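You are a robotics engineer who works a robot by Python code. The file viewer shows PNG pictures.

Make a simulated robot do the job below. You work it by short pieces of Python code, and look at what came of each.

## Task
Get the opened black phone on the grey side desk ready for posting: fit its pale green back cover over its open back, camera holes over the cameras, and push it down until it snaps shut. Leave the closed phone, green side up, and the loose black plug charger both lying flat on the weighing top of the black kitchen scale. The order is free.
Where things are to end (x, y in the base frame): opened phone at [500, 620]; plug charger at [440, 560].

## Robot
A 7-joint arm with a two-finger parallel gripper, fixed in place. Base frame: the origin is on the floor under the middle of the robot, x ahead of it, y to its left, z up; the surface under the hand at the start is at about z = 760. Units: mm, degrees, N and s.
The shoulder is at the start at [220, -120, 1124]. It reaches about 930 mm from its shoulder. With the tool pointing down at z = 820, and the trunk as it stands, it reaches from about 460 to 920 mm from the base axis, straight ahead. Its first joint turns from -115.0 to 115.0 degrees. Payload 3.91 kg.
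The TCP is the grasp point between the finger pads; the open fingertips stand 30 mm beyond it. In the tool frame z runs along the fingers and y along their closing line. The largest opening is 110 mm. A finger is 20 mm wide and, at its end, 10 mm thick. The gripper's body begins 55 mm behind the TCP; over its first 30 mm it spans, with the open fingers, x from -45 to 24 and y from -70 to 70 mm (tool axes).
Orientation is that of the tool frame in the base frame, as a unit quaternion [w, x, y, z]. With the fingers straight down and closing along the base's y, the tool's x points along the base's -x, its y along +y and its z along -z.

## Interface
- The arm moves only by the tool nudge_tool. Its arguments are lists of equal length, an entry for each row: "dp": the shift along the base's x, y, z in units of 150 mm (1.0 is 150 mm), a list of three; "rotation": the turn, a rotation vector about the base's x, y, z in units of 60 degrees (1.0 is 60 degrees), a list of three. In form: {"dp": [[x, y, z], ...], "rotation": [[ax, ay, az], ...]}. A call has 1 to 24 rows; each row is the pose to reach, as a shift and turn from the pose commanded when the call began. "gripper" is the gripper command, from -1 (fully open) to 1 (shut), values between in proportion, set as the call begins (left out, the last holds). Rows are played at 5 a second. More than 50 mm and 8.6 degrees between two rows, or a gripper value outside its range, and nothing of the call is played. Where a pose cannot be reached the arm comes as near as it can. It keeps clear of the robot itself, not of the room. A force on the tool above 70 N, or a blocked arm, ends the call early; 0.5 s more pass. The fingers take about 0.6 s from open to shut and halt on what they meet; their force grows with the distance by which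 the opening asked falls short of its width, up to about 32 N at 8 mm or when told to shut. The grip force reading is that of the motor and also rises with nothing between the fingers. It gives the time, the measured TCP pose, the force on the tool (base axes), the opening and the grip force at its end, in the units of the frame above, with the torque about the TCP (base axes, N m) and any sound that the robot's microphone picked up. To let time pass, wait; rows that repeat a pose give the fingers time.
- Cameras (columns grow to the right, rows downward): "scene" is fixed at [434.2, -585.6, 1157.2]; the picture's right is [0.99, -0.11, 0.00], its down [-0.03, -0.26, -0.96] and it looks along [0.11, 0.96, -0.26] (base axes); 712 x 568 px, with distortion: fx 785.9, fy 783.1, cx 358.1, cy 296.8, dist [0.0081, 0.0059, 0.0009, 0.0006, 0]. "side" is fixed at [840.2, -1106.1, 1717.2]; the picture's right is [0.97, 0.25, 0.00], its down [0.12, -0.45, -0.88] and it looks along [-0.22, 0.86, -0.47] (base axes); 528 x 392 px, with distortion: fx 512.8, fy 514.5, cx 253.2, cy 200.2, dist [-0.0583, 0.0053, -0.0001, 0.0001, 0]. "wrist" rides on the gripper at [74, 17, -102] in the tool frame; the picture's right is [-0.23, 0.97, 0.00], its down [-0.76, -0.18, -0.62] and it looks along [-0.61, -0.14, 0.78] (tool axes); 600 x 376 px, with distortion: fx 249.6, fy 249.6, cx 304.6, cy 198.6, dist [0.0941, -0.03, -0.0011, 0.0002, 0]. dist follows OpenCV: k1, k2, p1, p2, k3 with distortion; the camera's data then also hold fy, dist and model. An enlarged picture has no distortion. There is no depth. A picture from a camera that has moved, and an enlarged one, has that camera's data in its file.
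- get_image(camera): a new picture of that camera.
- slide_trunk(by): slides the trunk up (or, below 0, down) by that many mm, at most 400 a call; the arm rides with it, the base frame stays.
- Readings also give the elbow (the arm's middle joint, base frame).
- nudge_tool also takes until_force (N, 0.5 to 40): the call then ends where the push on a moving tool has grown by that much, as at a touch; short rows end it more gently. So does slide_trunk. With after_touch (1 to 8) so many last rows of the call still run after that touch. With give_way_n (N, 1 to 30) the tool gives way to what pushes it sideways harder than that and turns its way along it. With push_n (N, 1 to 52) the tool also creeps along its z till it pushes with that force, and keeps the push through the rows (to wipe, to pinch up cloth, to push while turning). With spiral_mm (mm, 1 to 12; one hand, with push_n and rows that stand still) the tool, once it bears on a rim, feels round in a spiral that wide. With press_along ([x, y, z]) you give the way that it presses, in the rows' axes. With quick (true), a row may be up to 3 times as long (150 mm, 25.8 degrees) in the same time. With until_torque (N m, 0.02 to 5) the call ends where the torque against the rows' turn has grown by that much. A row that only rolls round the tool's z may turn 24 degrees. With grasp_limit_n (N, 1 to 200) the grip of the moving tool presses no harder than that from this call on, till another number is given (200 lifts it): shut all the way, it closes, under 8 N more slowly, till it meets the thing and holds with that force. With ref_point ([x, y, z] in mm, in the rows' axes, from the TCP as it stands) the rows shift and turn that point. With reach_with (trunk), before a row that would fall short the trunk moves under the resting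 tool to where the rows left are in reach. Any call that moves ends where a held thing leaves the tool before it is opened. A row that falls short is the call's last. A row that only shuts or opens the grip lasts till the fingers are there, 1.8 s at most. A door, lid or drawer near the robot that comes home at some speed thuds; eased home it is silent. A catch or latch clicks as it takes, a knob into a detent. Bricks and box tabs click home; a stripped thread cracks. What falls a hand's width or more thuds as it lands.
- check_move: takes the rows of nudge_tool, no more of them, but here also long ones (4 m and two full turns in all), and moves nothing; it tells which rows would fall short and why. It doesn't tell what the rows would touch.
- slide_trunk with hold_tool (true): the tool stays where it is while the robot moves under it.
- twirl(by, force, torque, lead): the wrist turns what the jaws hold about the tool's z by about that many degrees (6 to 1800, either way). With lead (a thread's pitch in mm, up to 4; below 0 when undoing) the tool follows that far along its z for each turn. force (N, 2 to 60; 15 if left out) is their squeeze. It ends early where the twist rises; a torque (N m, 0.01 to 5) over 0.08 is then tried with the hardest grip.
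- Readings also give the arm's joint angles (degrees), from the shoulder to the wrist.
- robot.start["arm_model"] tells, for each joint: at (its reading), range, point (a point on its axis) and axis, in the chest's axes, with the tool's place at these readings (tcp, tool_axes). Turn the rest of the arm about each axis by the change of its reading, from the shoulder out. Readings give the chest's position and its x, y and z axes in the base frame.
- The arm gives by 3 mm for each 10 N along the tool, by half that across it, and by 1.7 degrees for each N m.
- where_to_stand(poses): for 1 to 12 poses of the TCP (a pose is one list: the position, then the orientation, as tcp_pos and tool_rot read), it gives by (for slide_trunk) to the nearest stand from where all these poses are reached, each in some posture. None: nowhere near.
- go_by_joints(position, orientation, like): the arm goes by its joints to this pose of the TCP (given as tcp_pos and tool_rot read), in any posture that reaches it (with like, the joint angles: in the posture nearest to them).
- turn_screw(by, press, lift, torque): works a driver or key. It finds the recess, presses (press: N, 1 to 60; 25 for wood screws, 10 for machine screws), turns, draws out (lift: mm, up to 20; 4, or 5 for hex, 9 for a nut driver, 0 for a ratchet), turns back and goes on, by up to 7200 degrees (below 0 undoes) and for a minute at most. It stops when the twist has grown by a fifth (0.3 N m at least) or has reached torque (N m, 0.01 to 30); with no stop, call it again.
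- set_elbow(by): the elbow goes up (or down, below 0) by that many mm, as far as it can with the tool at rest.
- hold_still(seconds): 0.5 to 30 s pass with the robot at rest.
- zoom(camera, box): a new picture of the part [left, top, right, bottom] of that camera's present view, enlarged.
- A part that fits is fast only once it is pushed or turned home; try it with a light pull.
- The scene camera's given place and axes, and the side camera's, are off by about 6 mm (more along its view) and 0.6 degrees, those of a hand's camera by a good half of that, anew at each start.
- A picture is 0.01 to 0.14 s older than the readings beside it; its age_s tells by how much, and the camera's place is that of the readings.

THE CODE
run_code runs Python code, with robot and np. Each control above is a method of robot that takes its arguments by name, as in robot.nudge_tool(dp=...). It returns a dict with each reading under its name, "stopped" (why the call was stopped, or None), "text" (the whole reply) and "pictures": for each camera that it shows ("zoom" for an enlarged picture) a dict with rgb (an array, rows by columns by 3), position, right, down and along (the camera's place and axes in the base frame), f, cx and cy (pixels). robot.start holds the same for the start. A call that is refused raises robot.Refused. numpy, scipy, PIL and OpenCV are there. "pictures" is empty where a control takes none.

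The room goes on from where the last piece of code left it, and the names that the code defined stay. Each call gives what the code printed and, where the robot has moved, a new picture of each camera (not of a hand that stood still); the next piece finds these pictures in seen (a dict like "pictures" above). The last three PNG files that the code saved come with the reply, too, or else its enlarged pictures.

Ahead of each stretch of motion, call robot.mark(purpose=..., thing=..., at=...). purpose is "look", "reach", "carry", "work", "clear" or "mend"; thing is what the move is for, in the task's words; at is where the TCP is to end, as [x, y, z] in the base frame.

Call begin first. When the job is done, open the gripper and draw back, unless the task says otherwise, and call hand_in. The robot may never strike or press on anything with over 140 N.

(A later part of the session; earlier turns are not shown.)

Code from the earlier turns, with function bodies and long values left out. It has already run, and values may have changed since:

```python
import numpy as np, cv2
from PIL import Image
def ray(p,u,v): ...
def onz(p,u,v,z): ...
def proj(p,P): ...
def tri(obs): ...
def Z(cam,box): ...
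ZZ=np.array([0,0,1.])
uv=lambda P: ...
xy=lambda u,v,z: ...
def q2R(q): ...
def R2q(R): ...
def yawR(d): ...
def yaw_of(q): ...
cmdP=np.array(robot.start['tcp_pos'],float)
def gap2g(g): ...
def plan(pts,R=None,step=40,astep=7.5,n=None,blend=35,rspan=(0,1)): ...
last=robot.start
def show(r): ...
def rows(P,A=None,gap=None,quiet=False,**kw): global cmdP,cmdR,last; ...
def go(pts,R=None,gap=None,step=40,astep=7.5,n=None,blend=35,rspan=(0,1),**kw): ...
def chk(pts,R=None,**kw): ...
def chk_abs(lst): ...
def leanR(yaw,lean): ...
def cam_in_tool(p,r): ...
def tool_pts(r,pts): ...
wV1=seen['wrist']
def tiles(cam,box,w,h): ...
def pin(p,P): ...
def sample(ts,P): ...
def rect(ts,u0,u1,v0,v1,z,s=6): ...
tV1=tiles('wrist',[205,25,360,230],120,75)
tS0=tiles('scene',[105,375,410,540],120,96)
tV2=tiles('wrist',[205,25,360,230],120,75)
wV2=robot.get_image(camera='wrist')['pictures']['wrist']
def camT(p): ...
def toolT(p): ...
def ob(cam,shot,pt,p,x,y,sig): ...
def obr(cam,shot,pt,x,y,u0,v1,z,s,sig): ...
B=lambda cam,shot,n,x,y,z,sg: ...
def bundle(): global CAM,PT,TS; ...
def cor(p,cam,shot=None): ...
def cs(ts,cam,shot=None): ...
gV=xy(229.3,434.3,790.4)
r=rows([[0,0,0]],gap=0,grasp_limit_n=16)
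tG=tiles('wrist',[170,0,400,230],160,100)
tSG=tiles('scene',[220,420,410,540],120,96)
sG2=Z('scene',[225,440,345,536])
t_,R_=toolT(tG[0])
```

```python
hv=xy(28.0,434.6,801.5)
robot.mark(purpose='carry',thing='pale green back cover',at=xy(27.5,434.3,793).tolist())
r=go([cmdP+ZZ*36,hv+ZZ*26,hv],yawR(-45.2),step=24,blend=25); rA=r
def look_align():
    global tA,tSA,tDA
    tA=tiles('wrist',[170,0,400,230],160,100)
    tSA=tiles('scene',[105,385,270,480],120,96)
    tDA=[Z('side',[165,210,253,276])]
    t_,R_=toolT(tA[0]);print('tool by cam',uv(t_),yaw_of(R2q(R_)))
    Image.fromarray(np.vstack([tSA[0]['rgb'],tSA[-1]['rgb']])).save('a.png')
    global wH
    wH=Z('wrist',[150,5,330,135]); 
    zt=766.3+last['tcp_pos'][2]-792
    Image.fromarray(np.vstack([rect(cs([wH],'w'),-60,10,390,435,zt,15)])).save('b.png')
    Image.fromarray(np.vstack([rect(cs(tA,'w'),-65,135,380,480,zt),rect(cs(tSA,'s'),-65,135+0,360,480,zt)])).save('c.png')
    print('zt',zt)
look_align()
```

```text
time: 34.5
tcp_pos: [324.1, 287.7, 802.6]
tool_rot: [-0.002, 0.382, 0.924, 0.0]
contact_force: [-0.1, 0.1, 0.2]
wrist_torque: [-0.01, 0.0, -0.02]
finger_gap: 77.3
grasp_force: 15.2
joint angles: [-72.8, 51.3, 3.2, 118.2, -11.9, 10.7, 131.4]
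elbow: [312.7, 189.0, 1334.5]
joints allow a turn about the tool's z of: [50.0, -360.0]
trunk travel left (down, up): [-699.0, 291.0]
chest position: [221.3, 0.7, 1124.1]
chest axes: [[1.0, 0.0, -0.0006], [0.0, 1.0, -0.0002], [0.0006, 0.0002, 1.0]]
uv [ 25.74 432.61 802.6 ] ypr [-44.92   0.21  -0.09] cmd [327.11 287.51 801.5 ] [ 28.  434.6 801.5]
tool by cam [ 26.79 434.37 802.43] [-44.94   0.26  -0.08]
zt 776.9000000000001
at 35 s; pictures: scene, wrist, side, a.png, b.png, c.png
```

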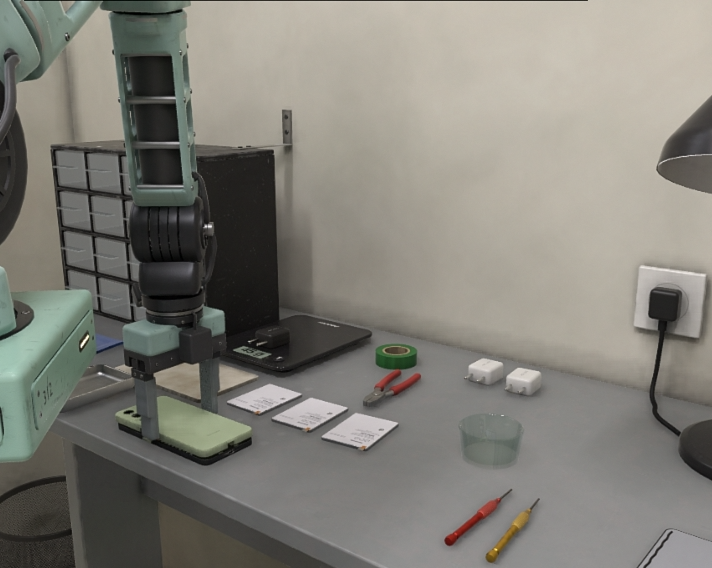

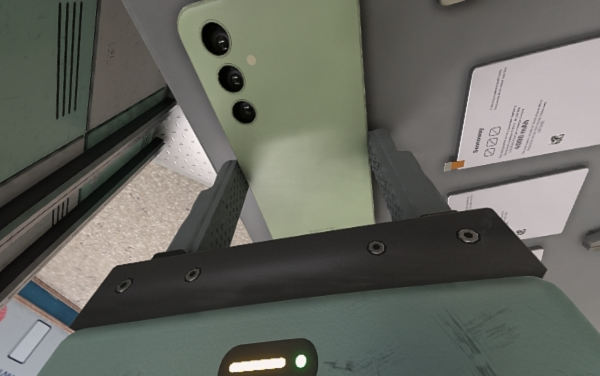

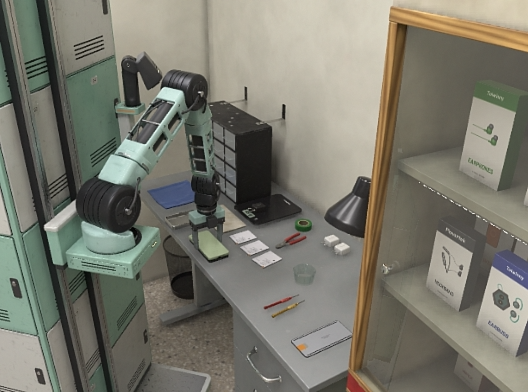

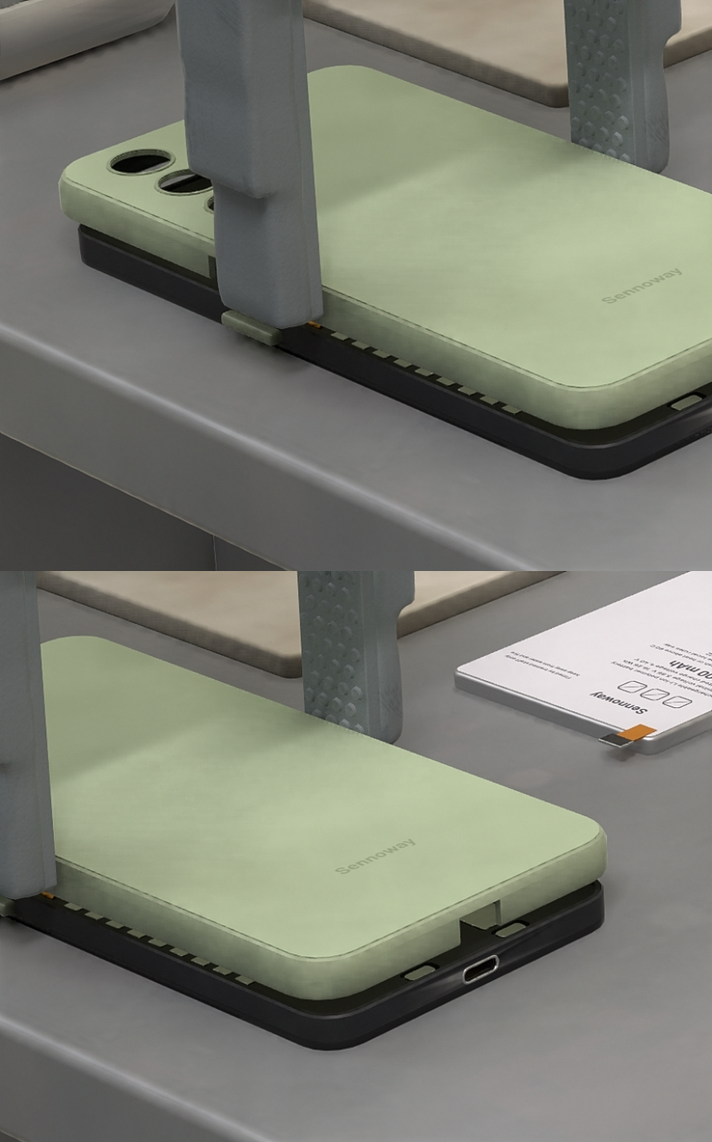

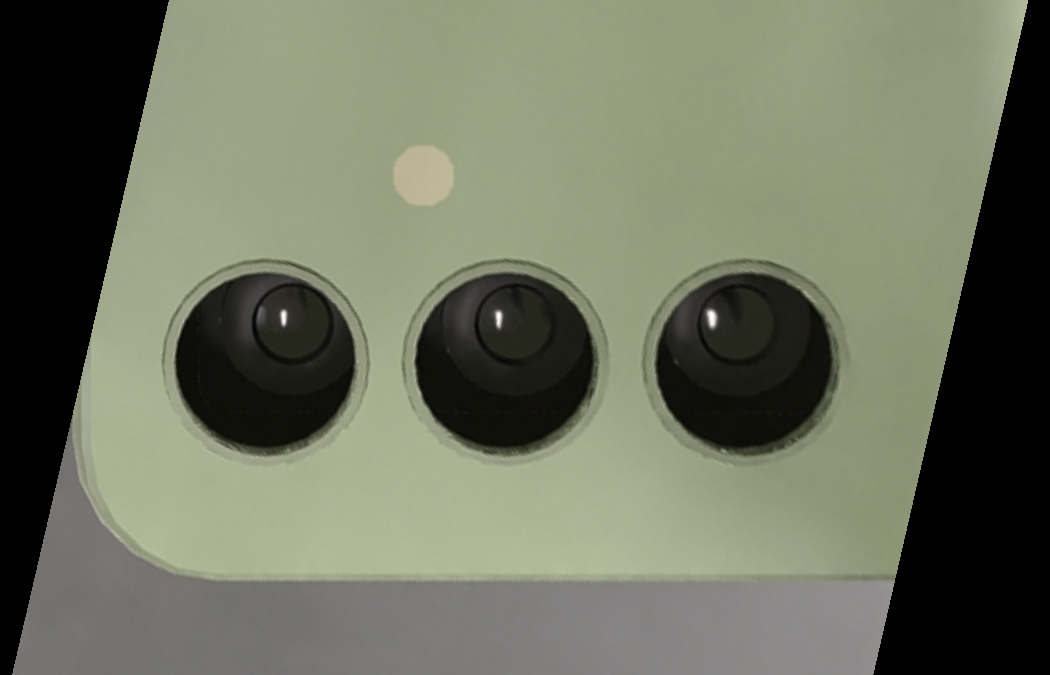

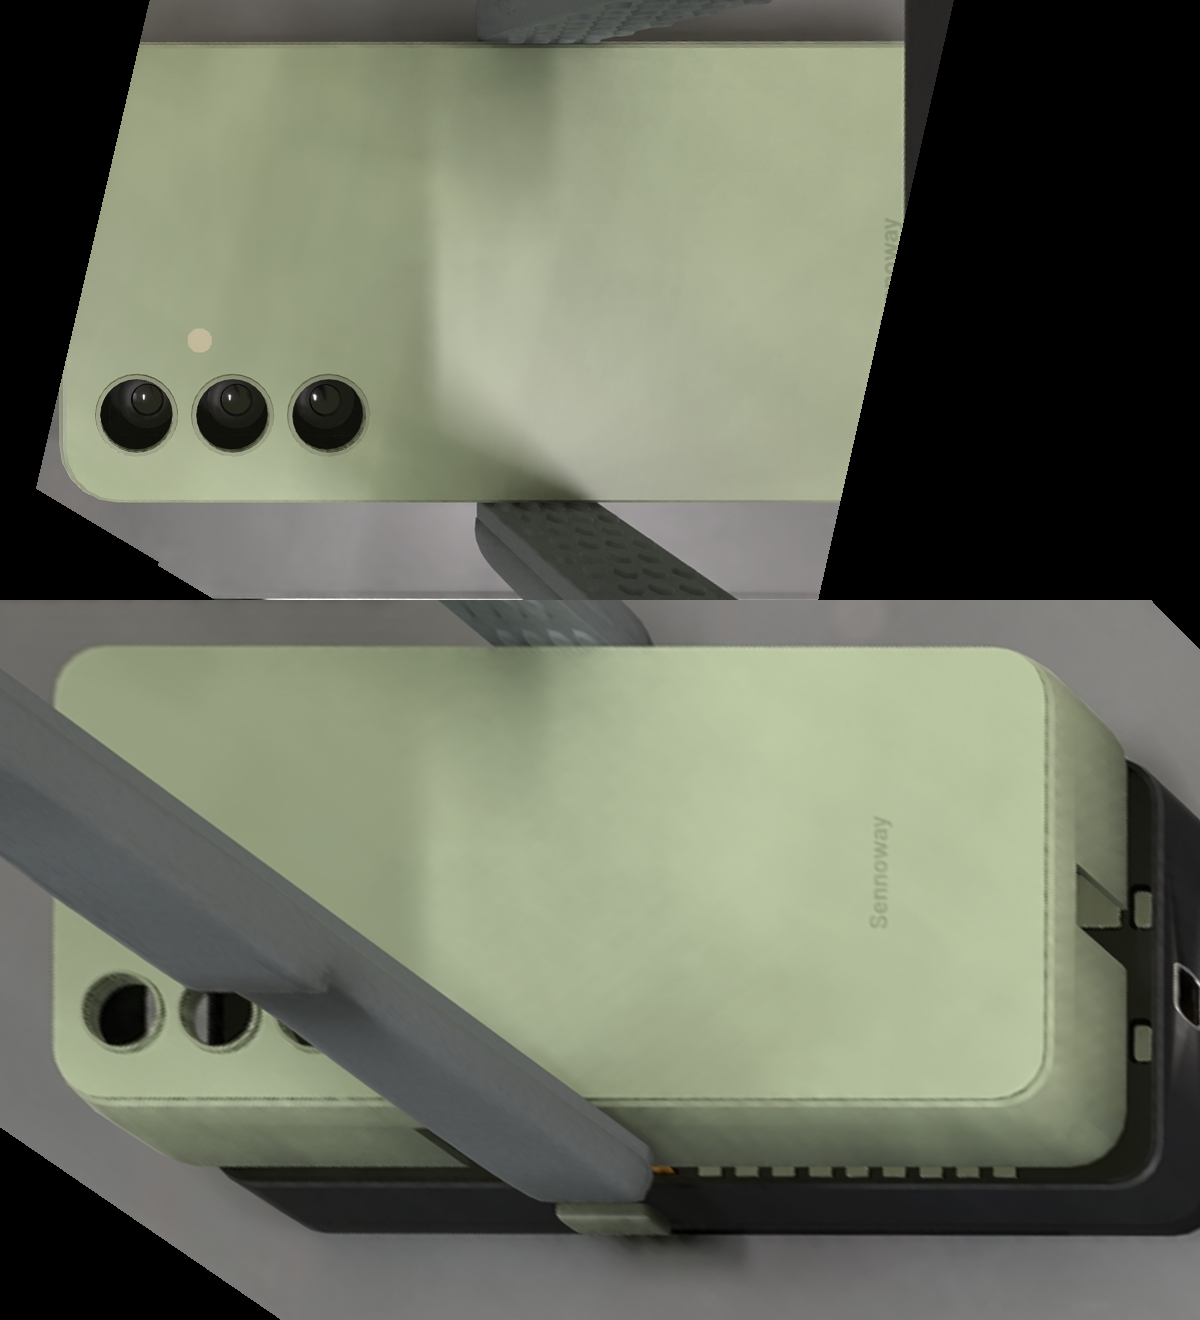

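```python
d=xy(2.35,-0.45,-2.0)
r=rows([d*0.6,d])
look_align()
```

```text
time: 35.3
tcp_pos: [327.6, 286.6, 799.0]
tool_rot: [-0.002, 0.382, 0.924, 0.0]
contact_force: [-0.1, -0.7, 0.4]
wrist_torque: [0.02, 0.03, -0.03]
finger_gap: 77.3
grasp_force: 15.4
joint angles: [-72.6, 51.6, 3.1, 118.3, -12.0, 10.2, 131.2]
elbow: [316.8, 187.1, 1332.3]
joints allow a turn about the tool's z of: [60.0, -360.0]
trunk travel left (down, up): [-699.0, 291.0]
chest position: [221.3, 0.7, 1124.1]
chest axes: [[1.0, 0.0, -0.0006], [0.0, 1.0, -0.0002], [0.0006, 0.0002, 1.0]]
uv [ 28.99 434.3  799.  ] ypr [-44.92   0.21  -0.09] cmd [328.45 285.53 799.5 ] [ 30.35 434.15 799.5 ]
tool by cam [ 29.05 435.16 798.7 ] [-44.88   0.23  -0.2 ]
zt 773.3
at 35 s; pictures: scene, wrist, side, a.png, b.png, c.png
```

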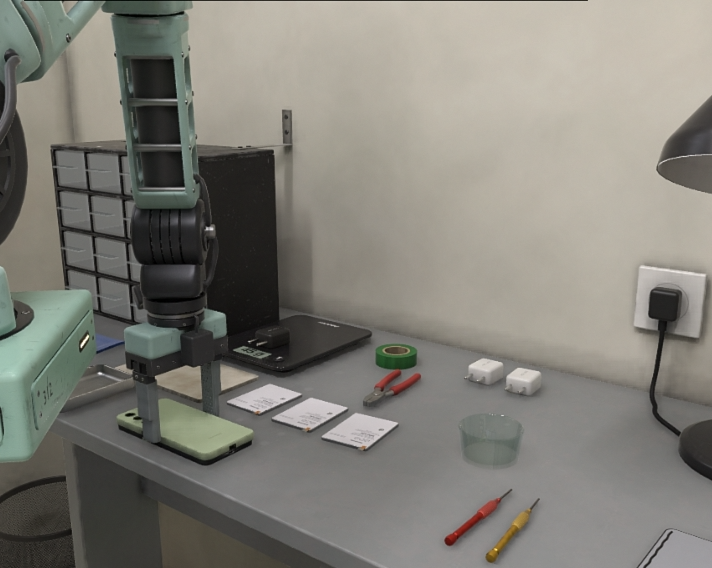

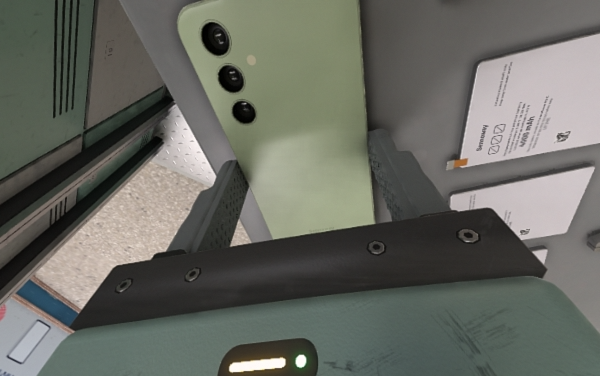

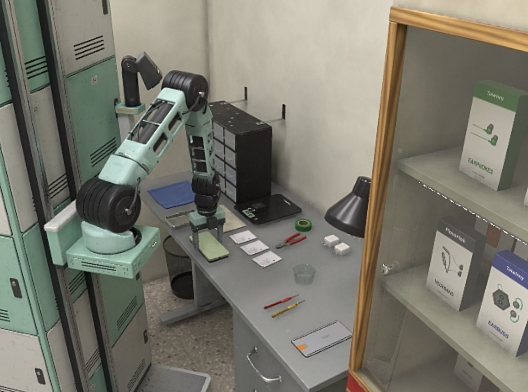

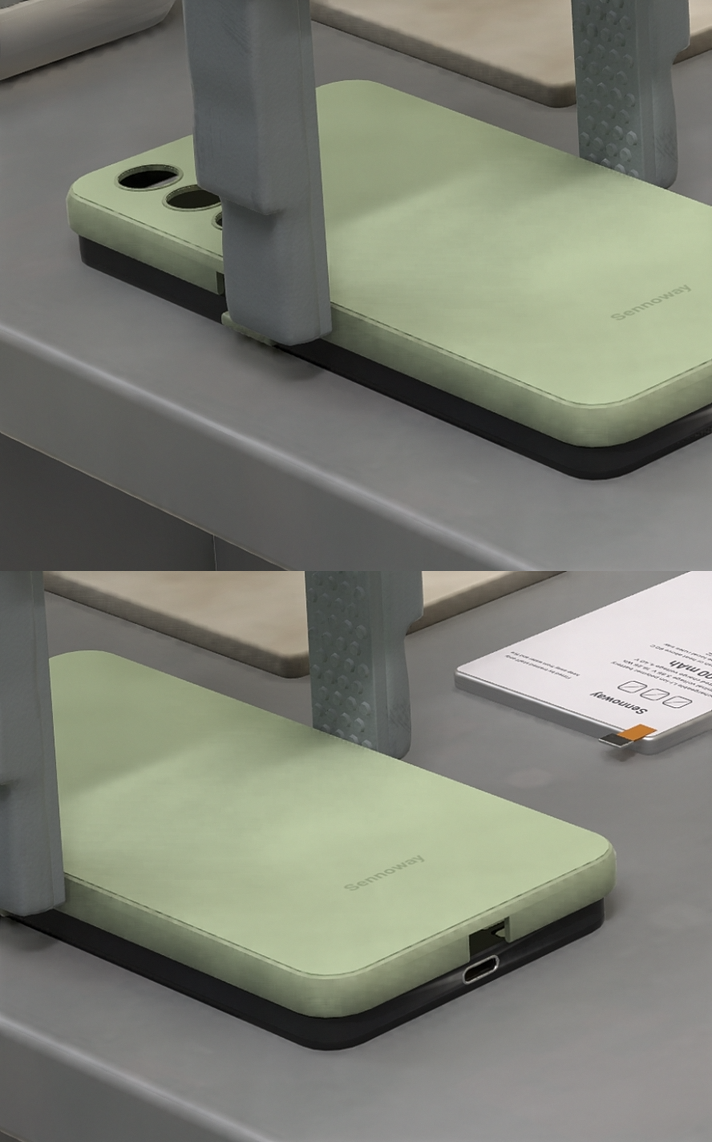

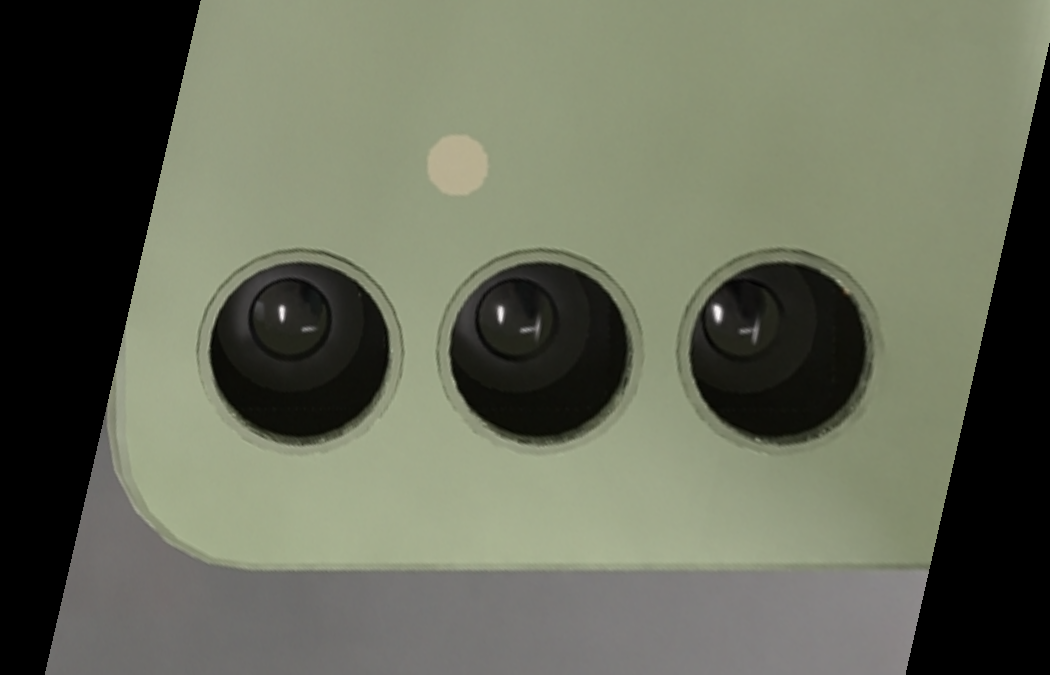

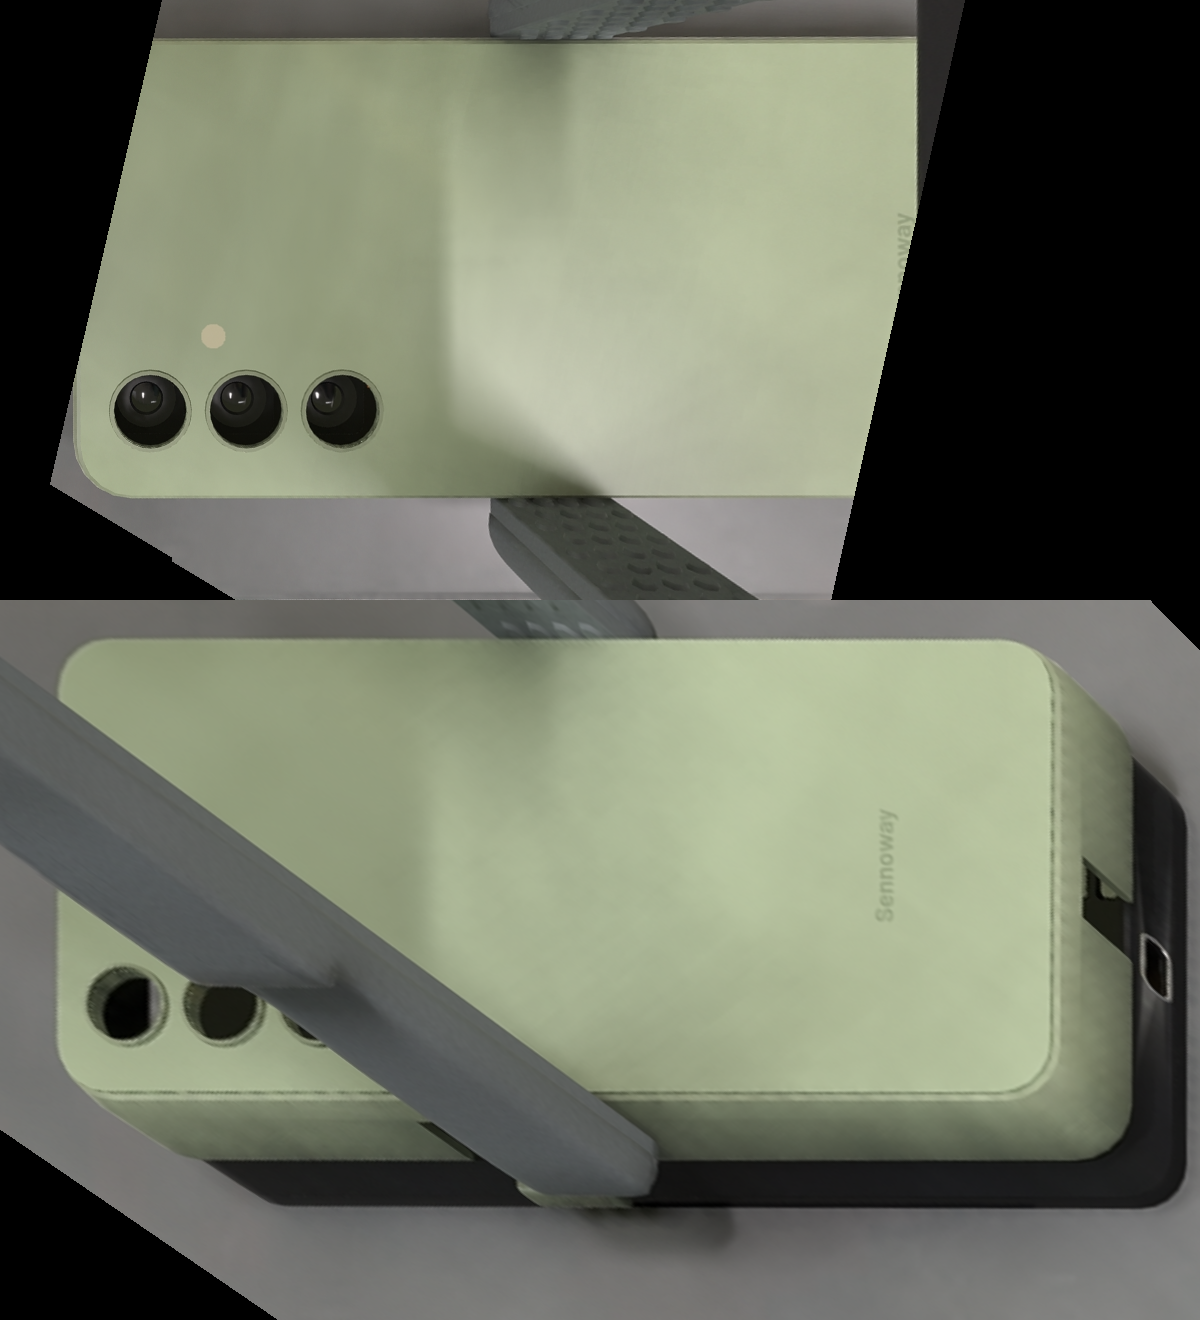

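```python
robot.mark(purpose='work',thing='pale green back cover',at=(cmdP+xy(-.3,-.15,-8)).tolist())
r=rows([xy(-.3,-.15,-z) for z in (1.5,3,4.5,6,7.5,9,10.5,12)],until_force=12)
look_align()
```

```text
time: 37.5
tcp_pos: [327.8, 285.1, 796.4]
tool_rot: [-0.002, 0.382, 0.924, 0.0]
contact_force: [1.2, -0.2, 1.9]
wrist_torque: [-0.04, 0.03, 0.0]
finger_gap: 77.3
grasp_force: 15.8
joint angles: [-72.6, 52.4, 2.9, 118.1, -11.7, 9.7, 130.8]
elbow: [313.1, 191.6, 1326.7]
joints allow a turn about the tool's z of: [50.0, -360.0]
trunk travel left (down, up): [-700.0, 290.0]
chest position: [221.3, 0.7, 1123.9]
chest axes: [[1.0, 0.0, -0.0006], [0.0, 1.0, -0.0002], [0.0006, 0.0002, 1.0]]
stopped in row 8: the force on the tool changed by as much as was asked; the commanded pose now lies on the row's line, as far along as the tool got
uv [ 30.19 433.39 796.4 ] ypr [-44.92   0.21  -0.09] cmd [327.8 285.1 796.4] [ 30.19 433.39 796.4 ]
tool by cam [ 29.48 435.38 794.09] [-44.92   0.3   -0.12]
zt 770.6999999999998
at 38 s; pictures: scene, wrist, side, a.png, b.png, c.png
```

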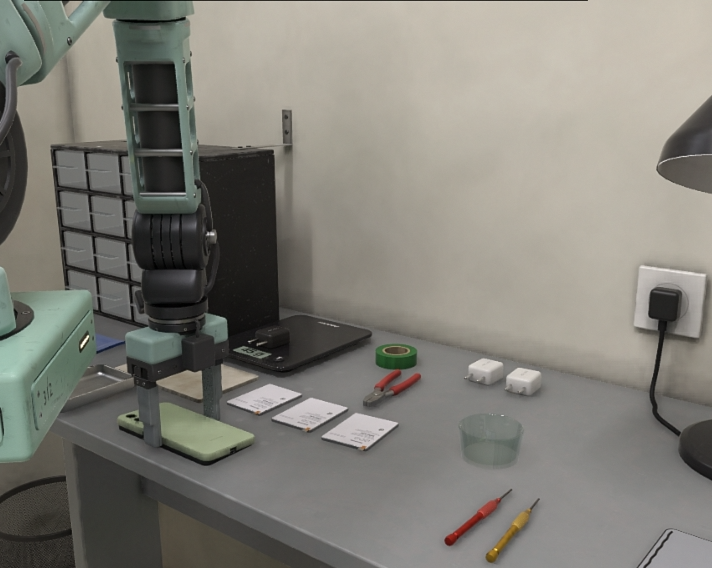

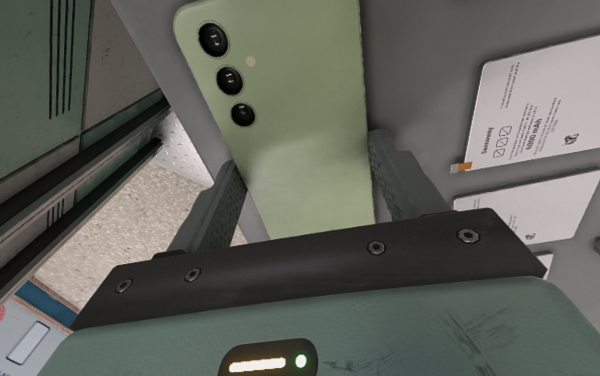

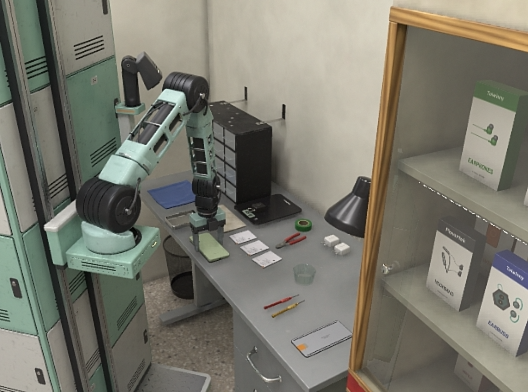

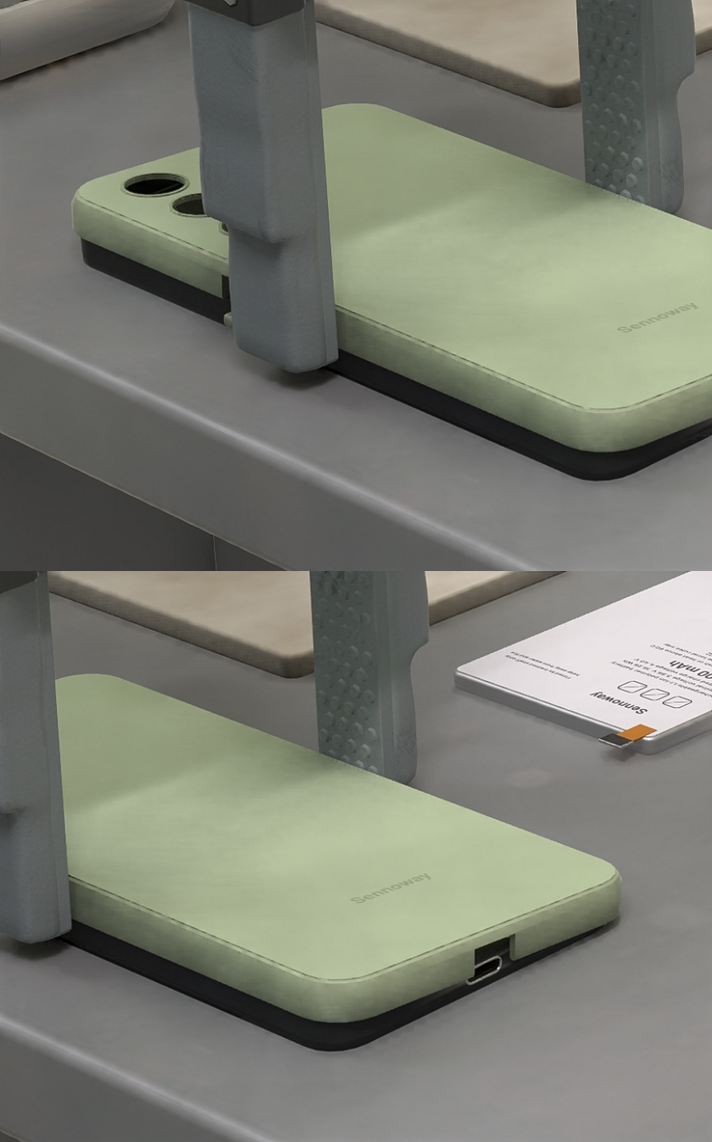

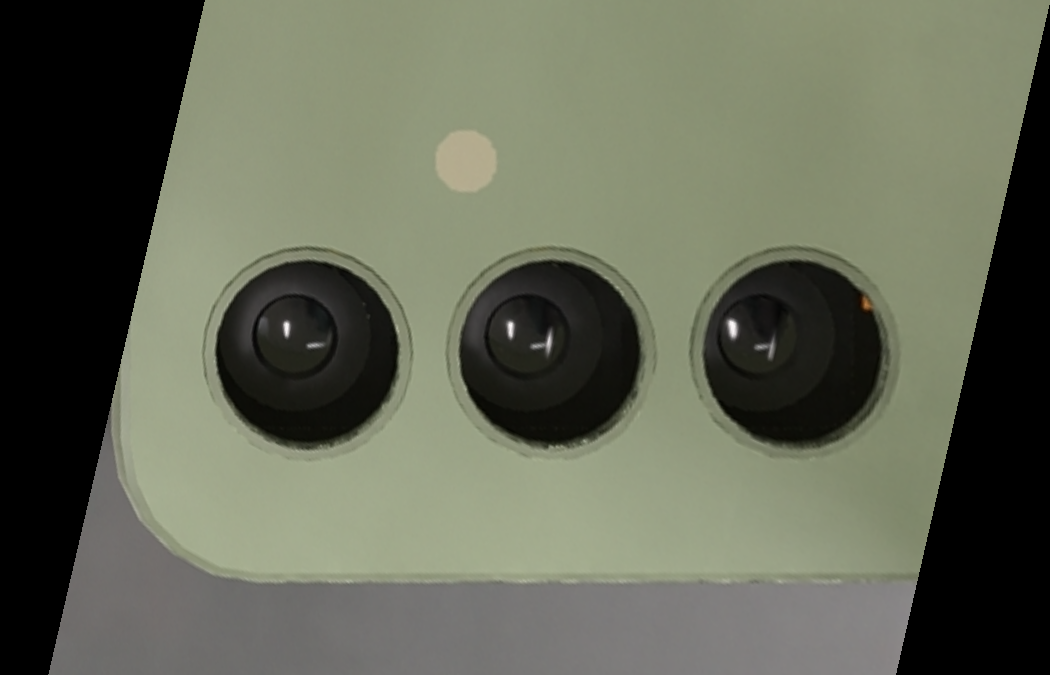

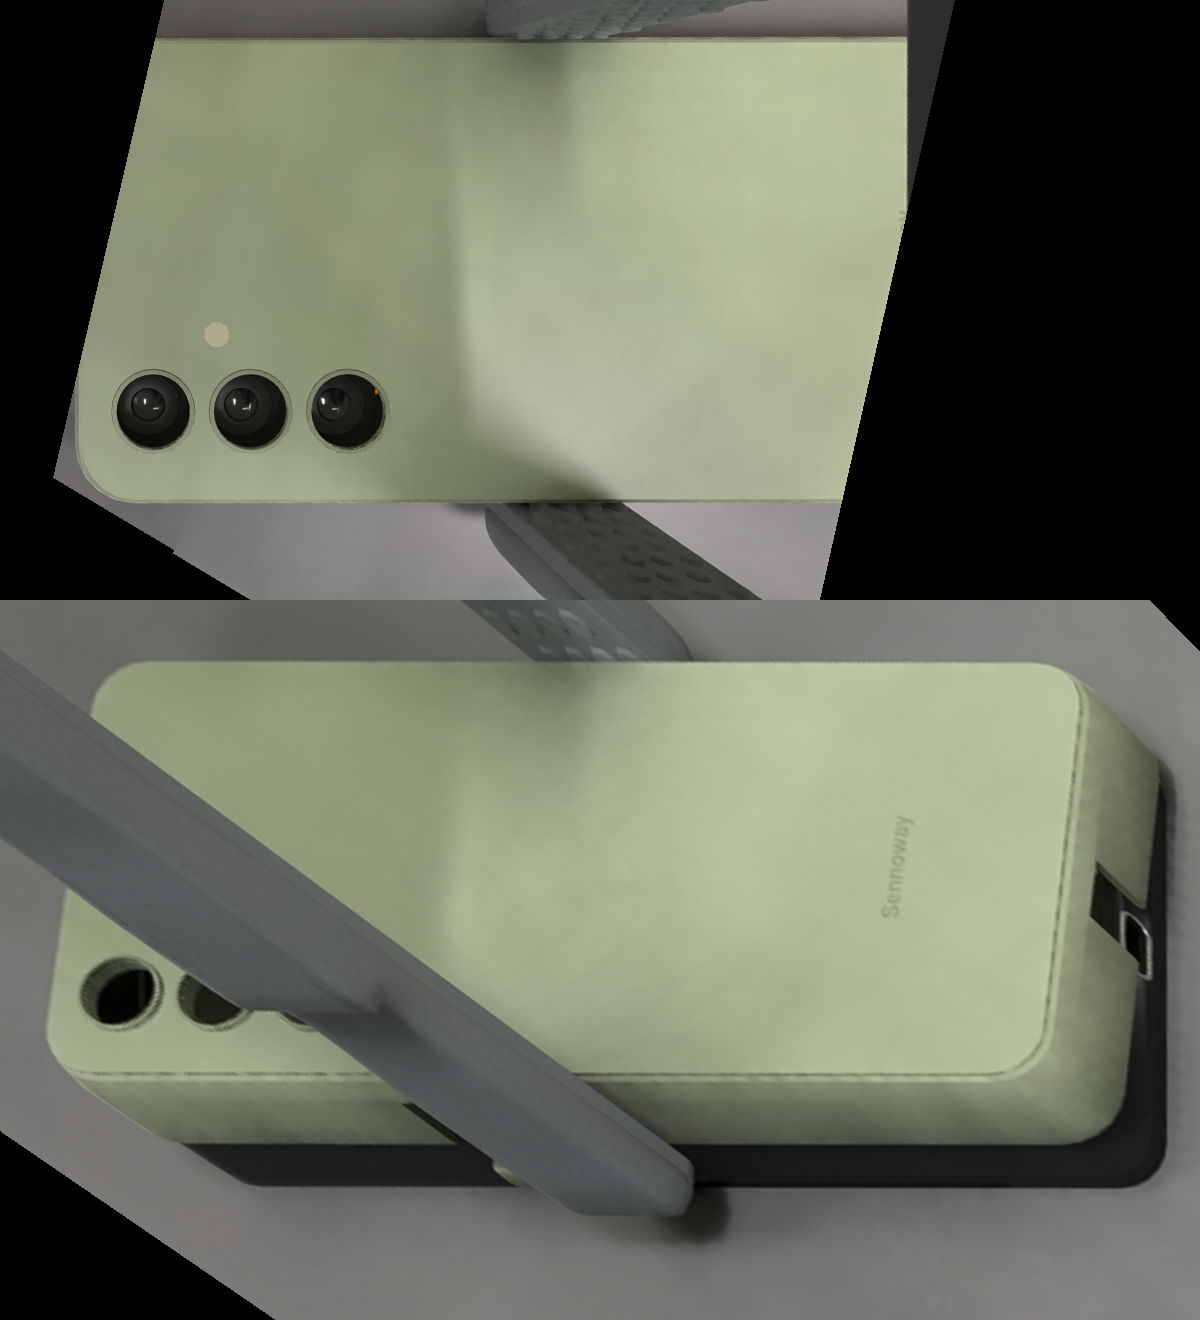

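```python
d=xy(-0.6,-1.7,0.3)
robot.mark(purpose='work',thing='pale green back cover',at=(cmdP+d-ZZ*3).tolist())
r=rows([d*0.5,d])
look_align()
```

```text
time: 38.1
tcp_pos: [326.0, 284.4, 795.6]
tool_rot: [-0.002, 0.382, 0.924, 0.0]
contact_force: [2.1, 0.5, 0.2]
wrist_torque: [-0.03, 0.02, 0.01]
finger_gap: 77.3
grasp_force: 15.4
joint angles: [-72.9, 52.4, 2.8, 118.2, -11.6, 9.5, 130.9]
elbow: [312.8, 192.1, 1328.2]
joints allow a turn about the tool's z of: [50.0, -360.0]
trunk travel left (down, up): [-700.0, 290.0]
chest position: [221.3, 0.6, 1124.1]
chest axes: [[1.0, 0.0, -0.0006], [0.0, 1.0, -0.0002], [0.0006, 0.0002, 1.0]]
uv [ 29.42 431.62 795.6 ] ypr [-44.92   0.21  -0.09] cmd [326.17 284.32 796.7 ] [ 29.59 431.69 796.7 ]
tool by cam [ 29.68 432.7  794.16] [-44.93   0.31  -0.07]
zt 769.9000000000001
at 38 s; pictures: scene, wrist, side, a.png, b.png, c.png
```

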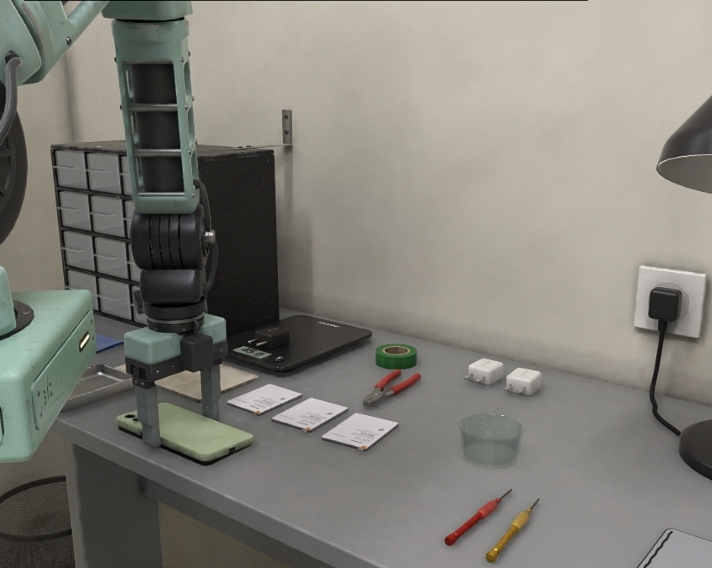

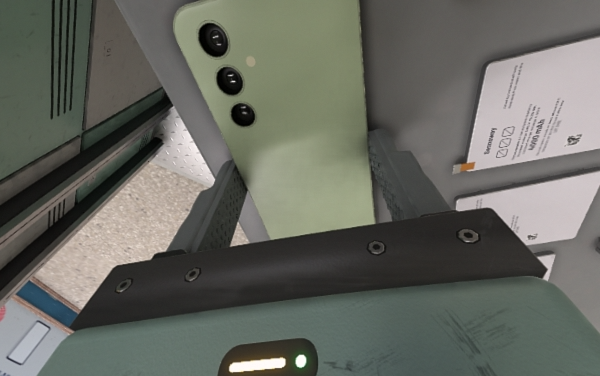

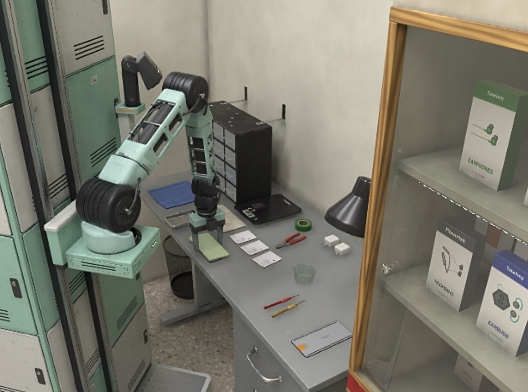

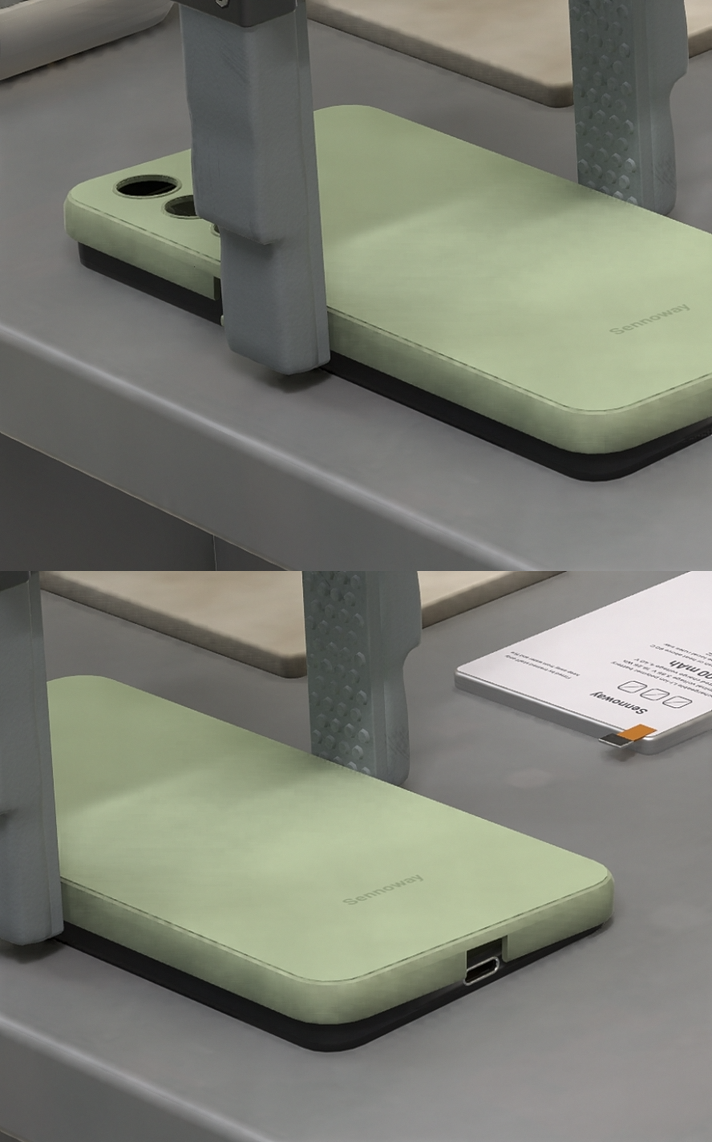

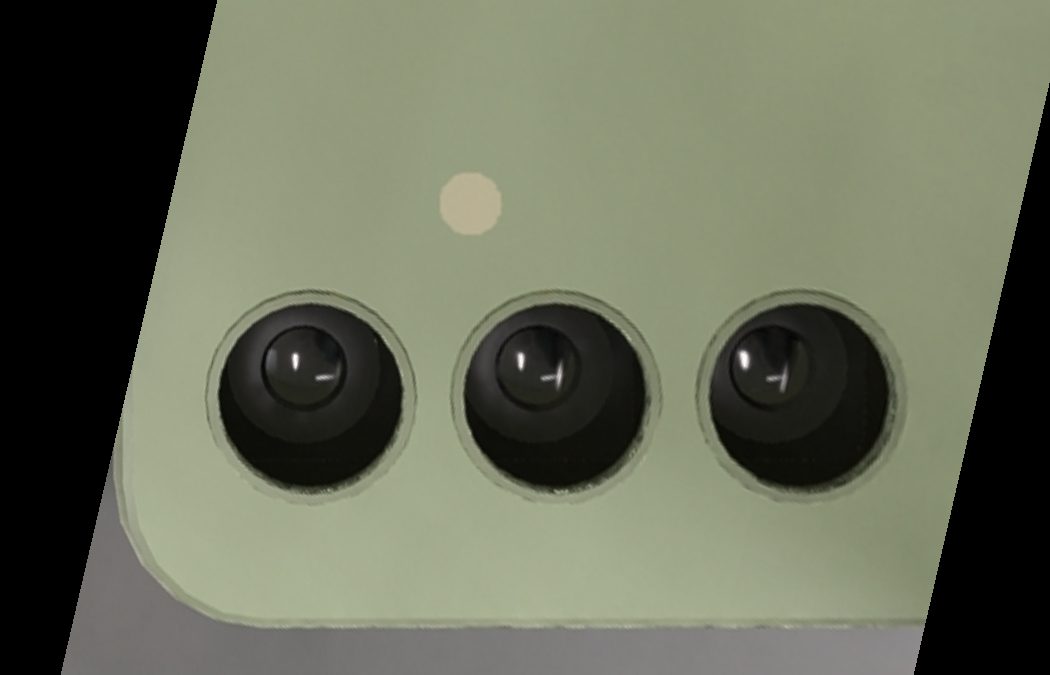

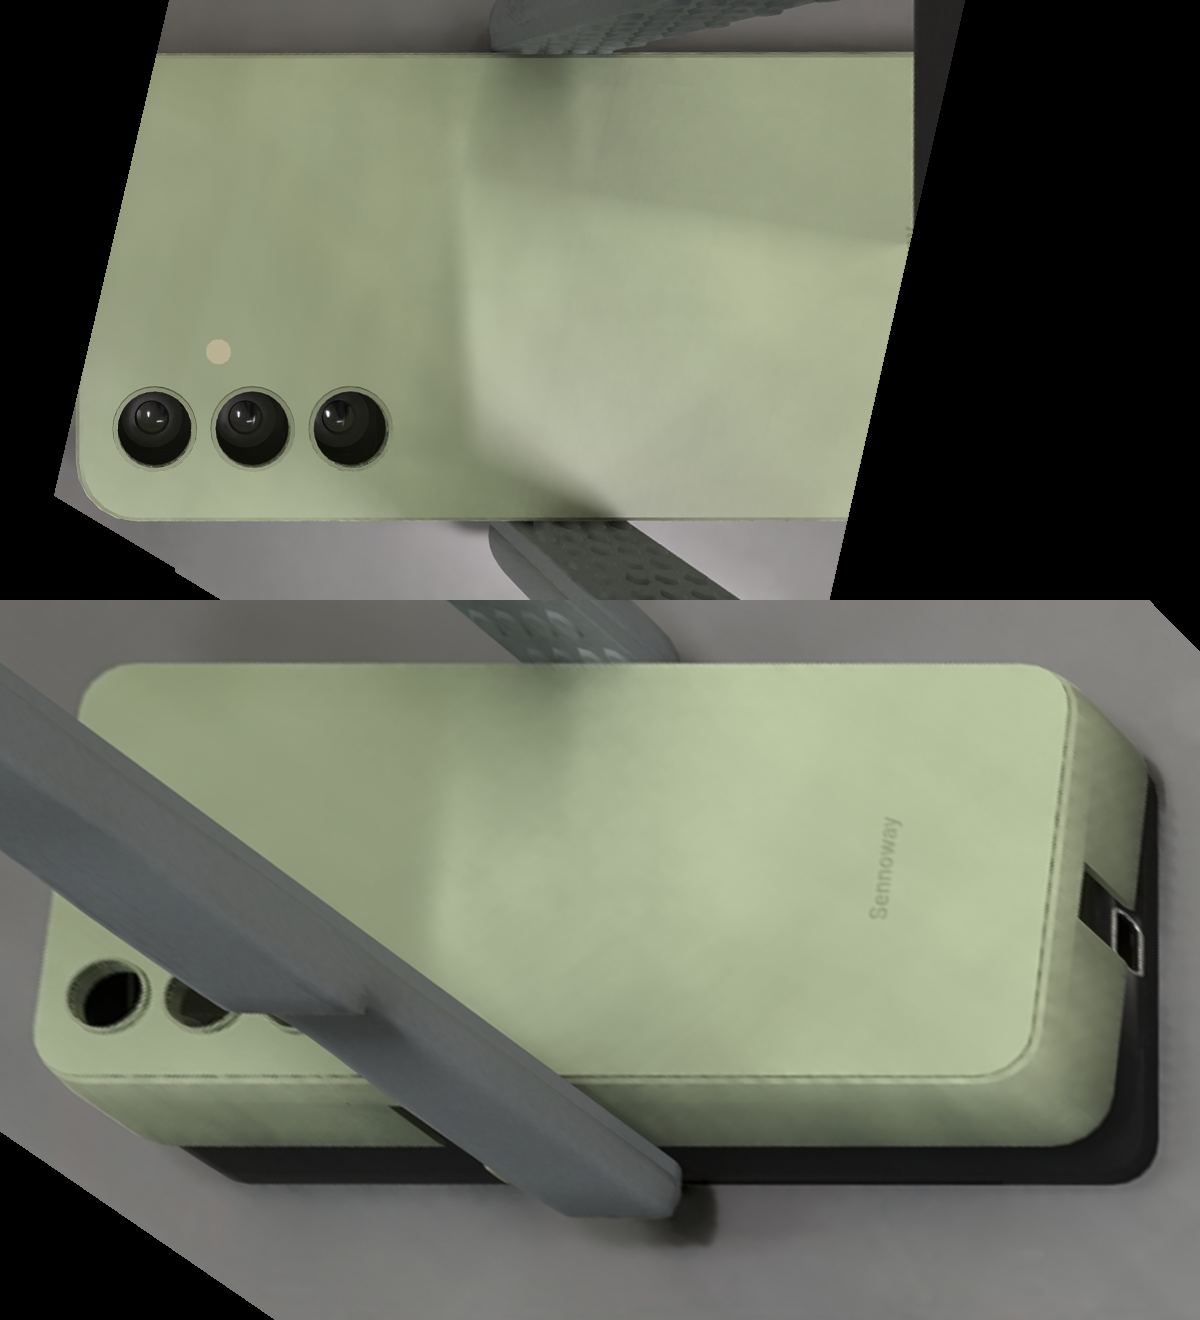

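```python
r=rows([xy(-.1,-.3,-z) for z in (1.2,2.4,3.6,4.8)],until_force=8)
look_align()
```

```text
time: 39.5
tcp_pos: [325.9, 284.4, 795.4]
tool_rot: [-0.003, 0.381, 0.924, -0.001]
contact_force: [0.2, 0.1, 2.8]
wrist_torque: [-0.06, 0.11, 0.0]
finger_gap: 77.3
grasp_force: 15.3
joint angles: [-72.7, 52.4, 2.9, 118.2, -11.5, 9.7, 130.7]
elbow: [316.4, 192.8, 1327.7]
joints allow a turn about the tool's z of: [50.0, -360.0]
trunk travel left (down, up): [-700.0, 290.0]
chest position: [221.2, 0.6, 1124.0]
chest axes: [[1.0, 0.0, -0.0006], [0.0, 1.0, -0.0002], [0.0006, 0.0002, 1.0]]
stopped in row 4: the force on the tool changed by as much as was asked; the commanded pose now lies on the row's line, as far along as the tool got
uv [ 29.34 431.55 795.4 ] ypr [-44.82   0.27  -0.24] cmd [325.9 284.4 795.4] [ 29.34 431.55 795.4 ]
tool by cam [ 29.63 432.63 793.87] [-44.89   0.34  -0.22]
zt 769.6999999999998
at 40 s; pictures: scene, wrist, side, a.png, b.png, c.png
```

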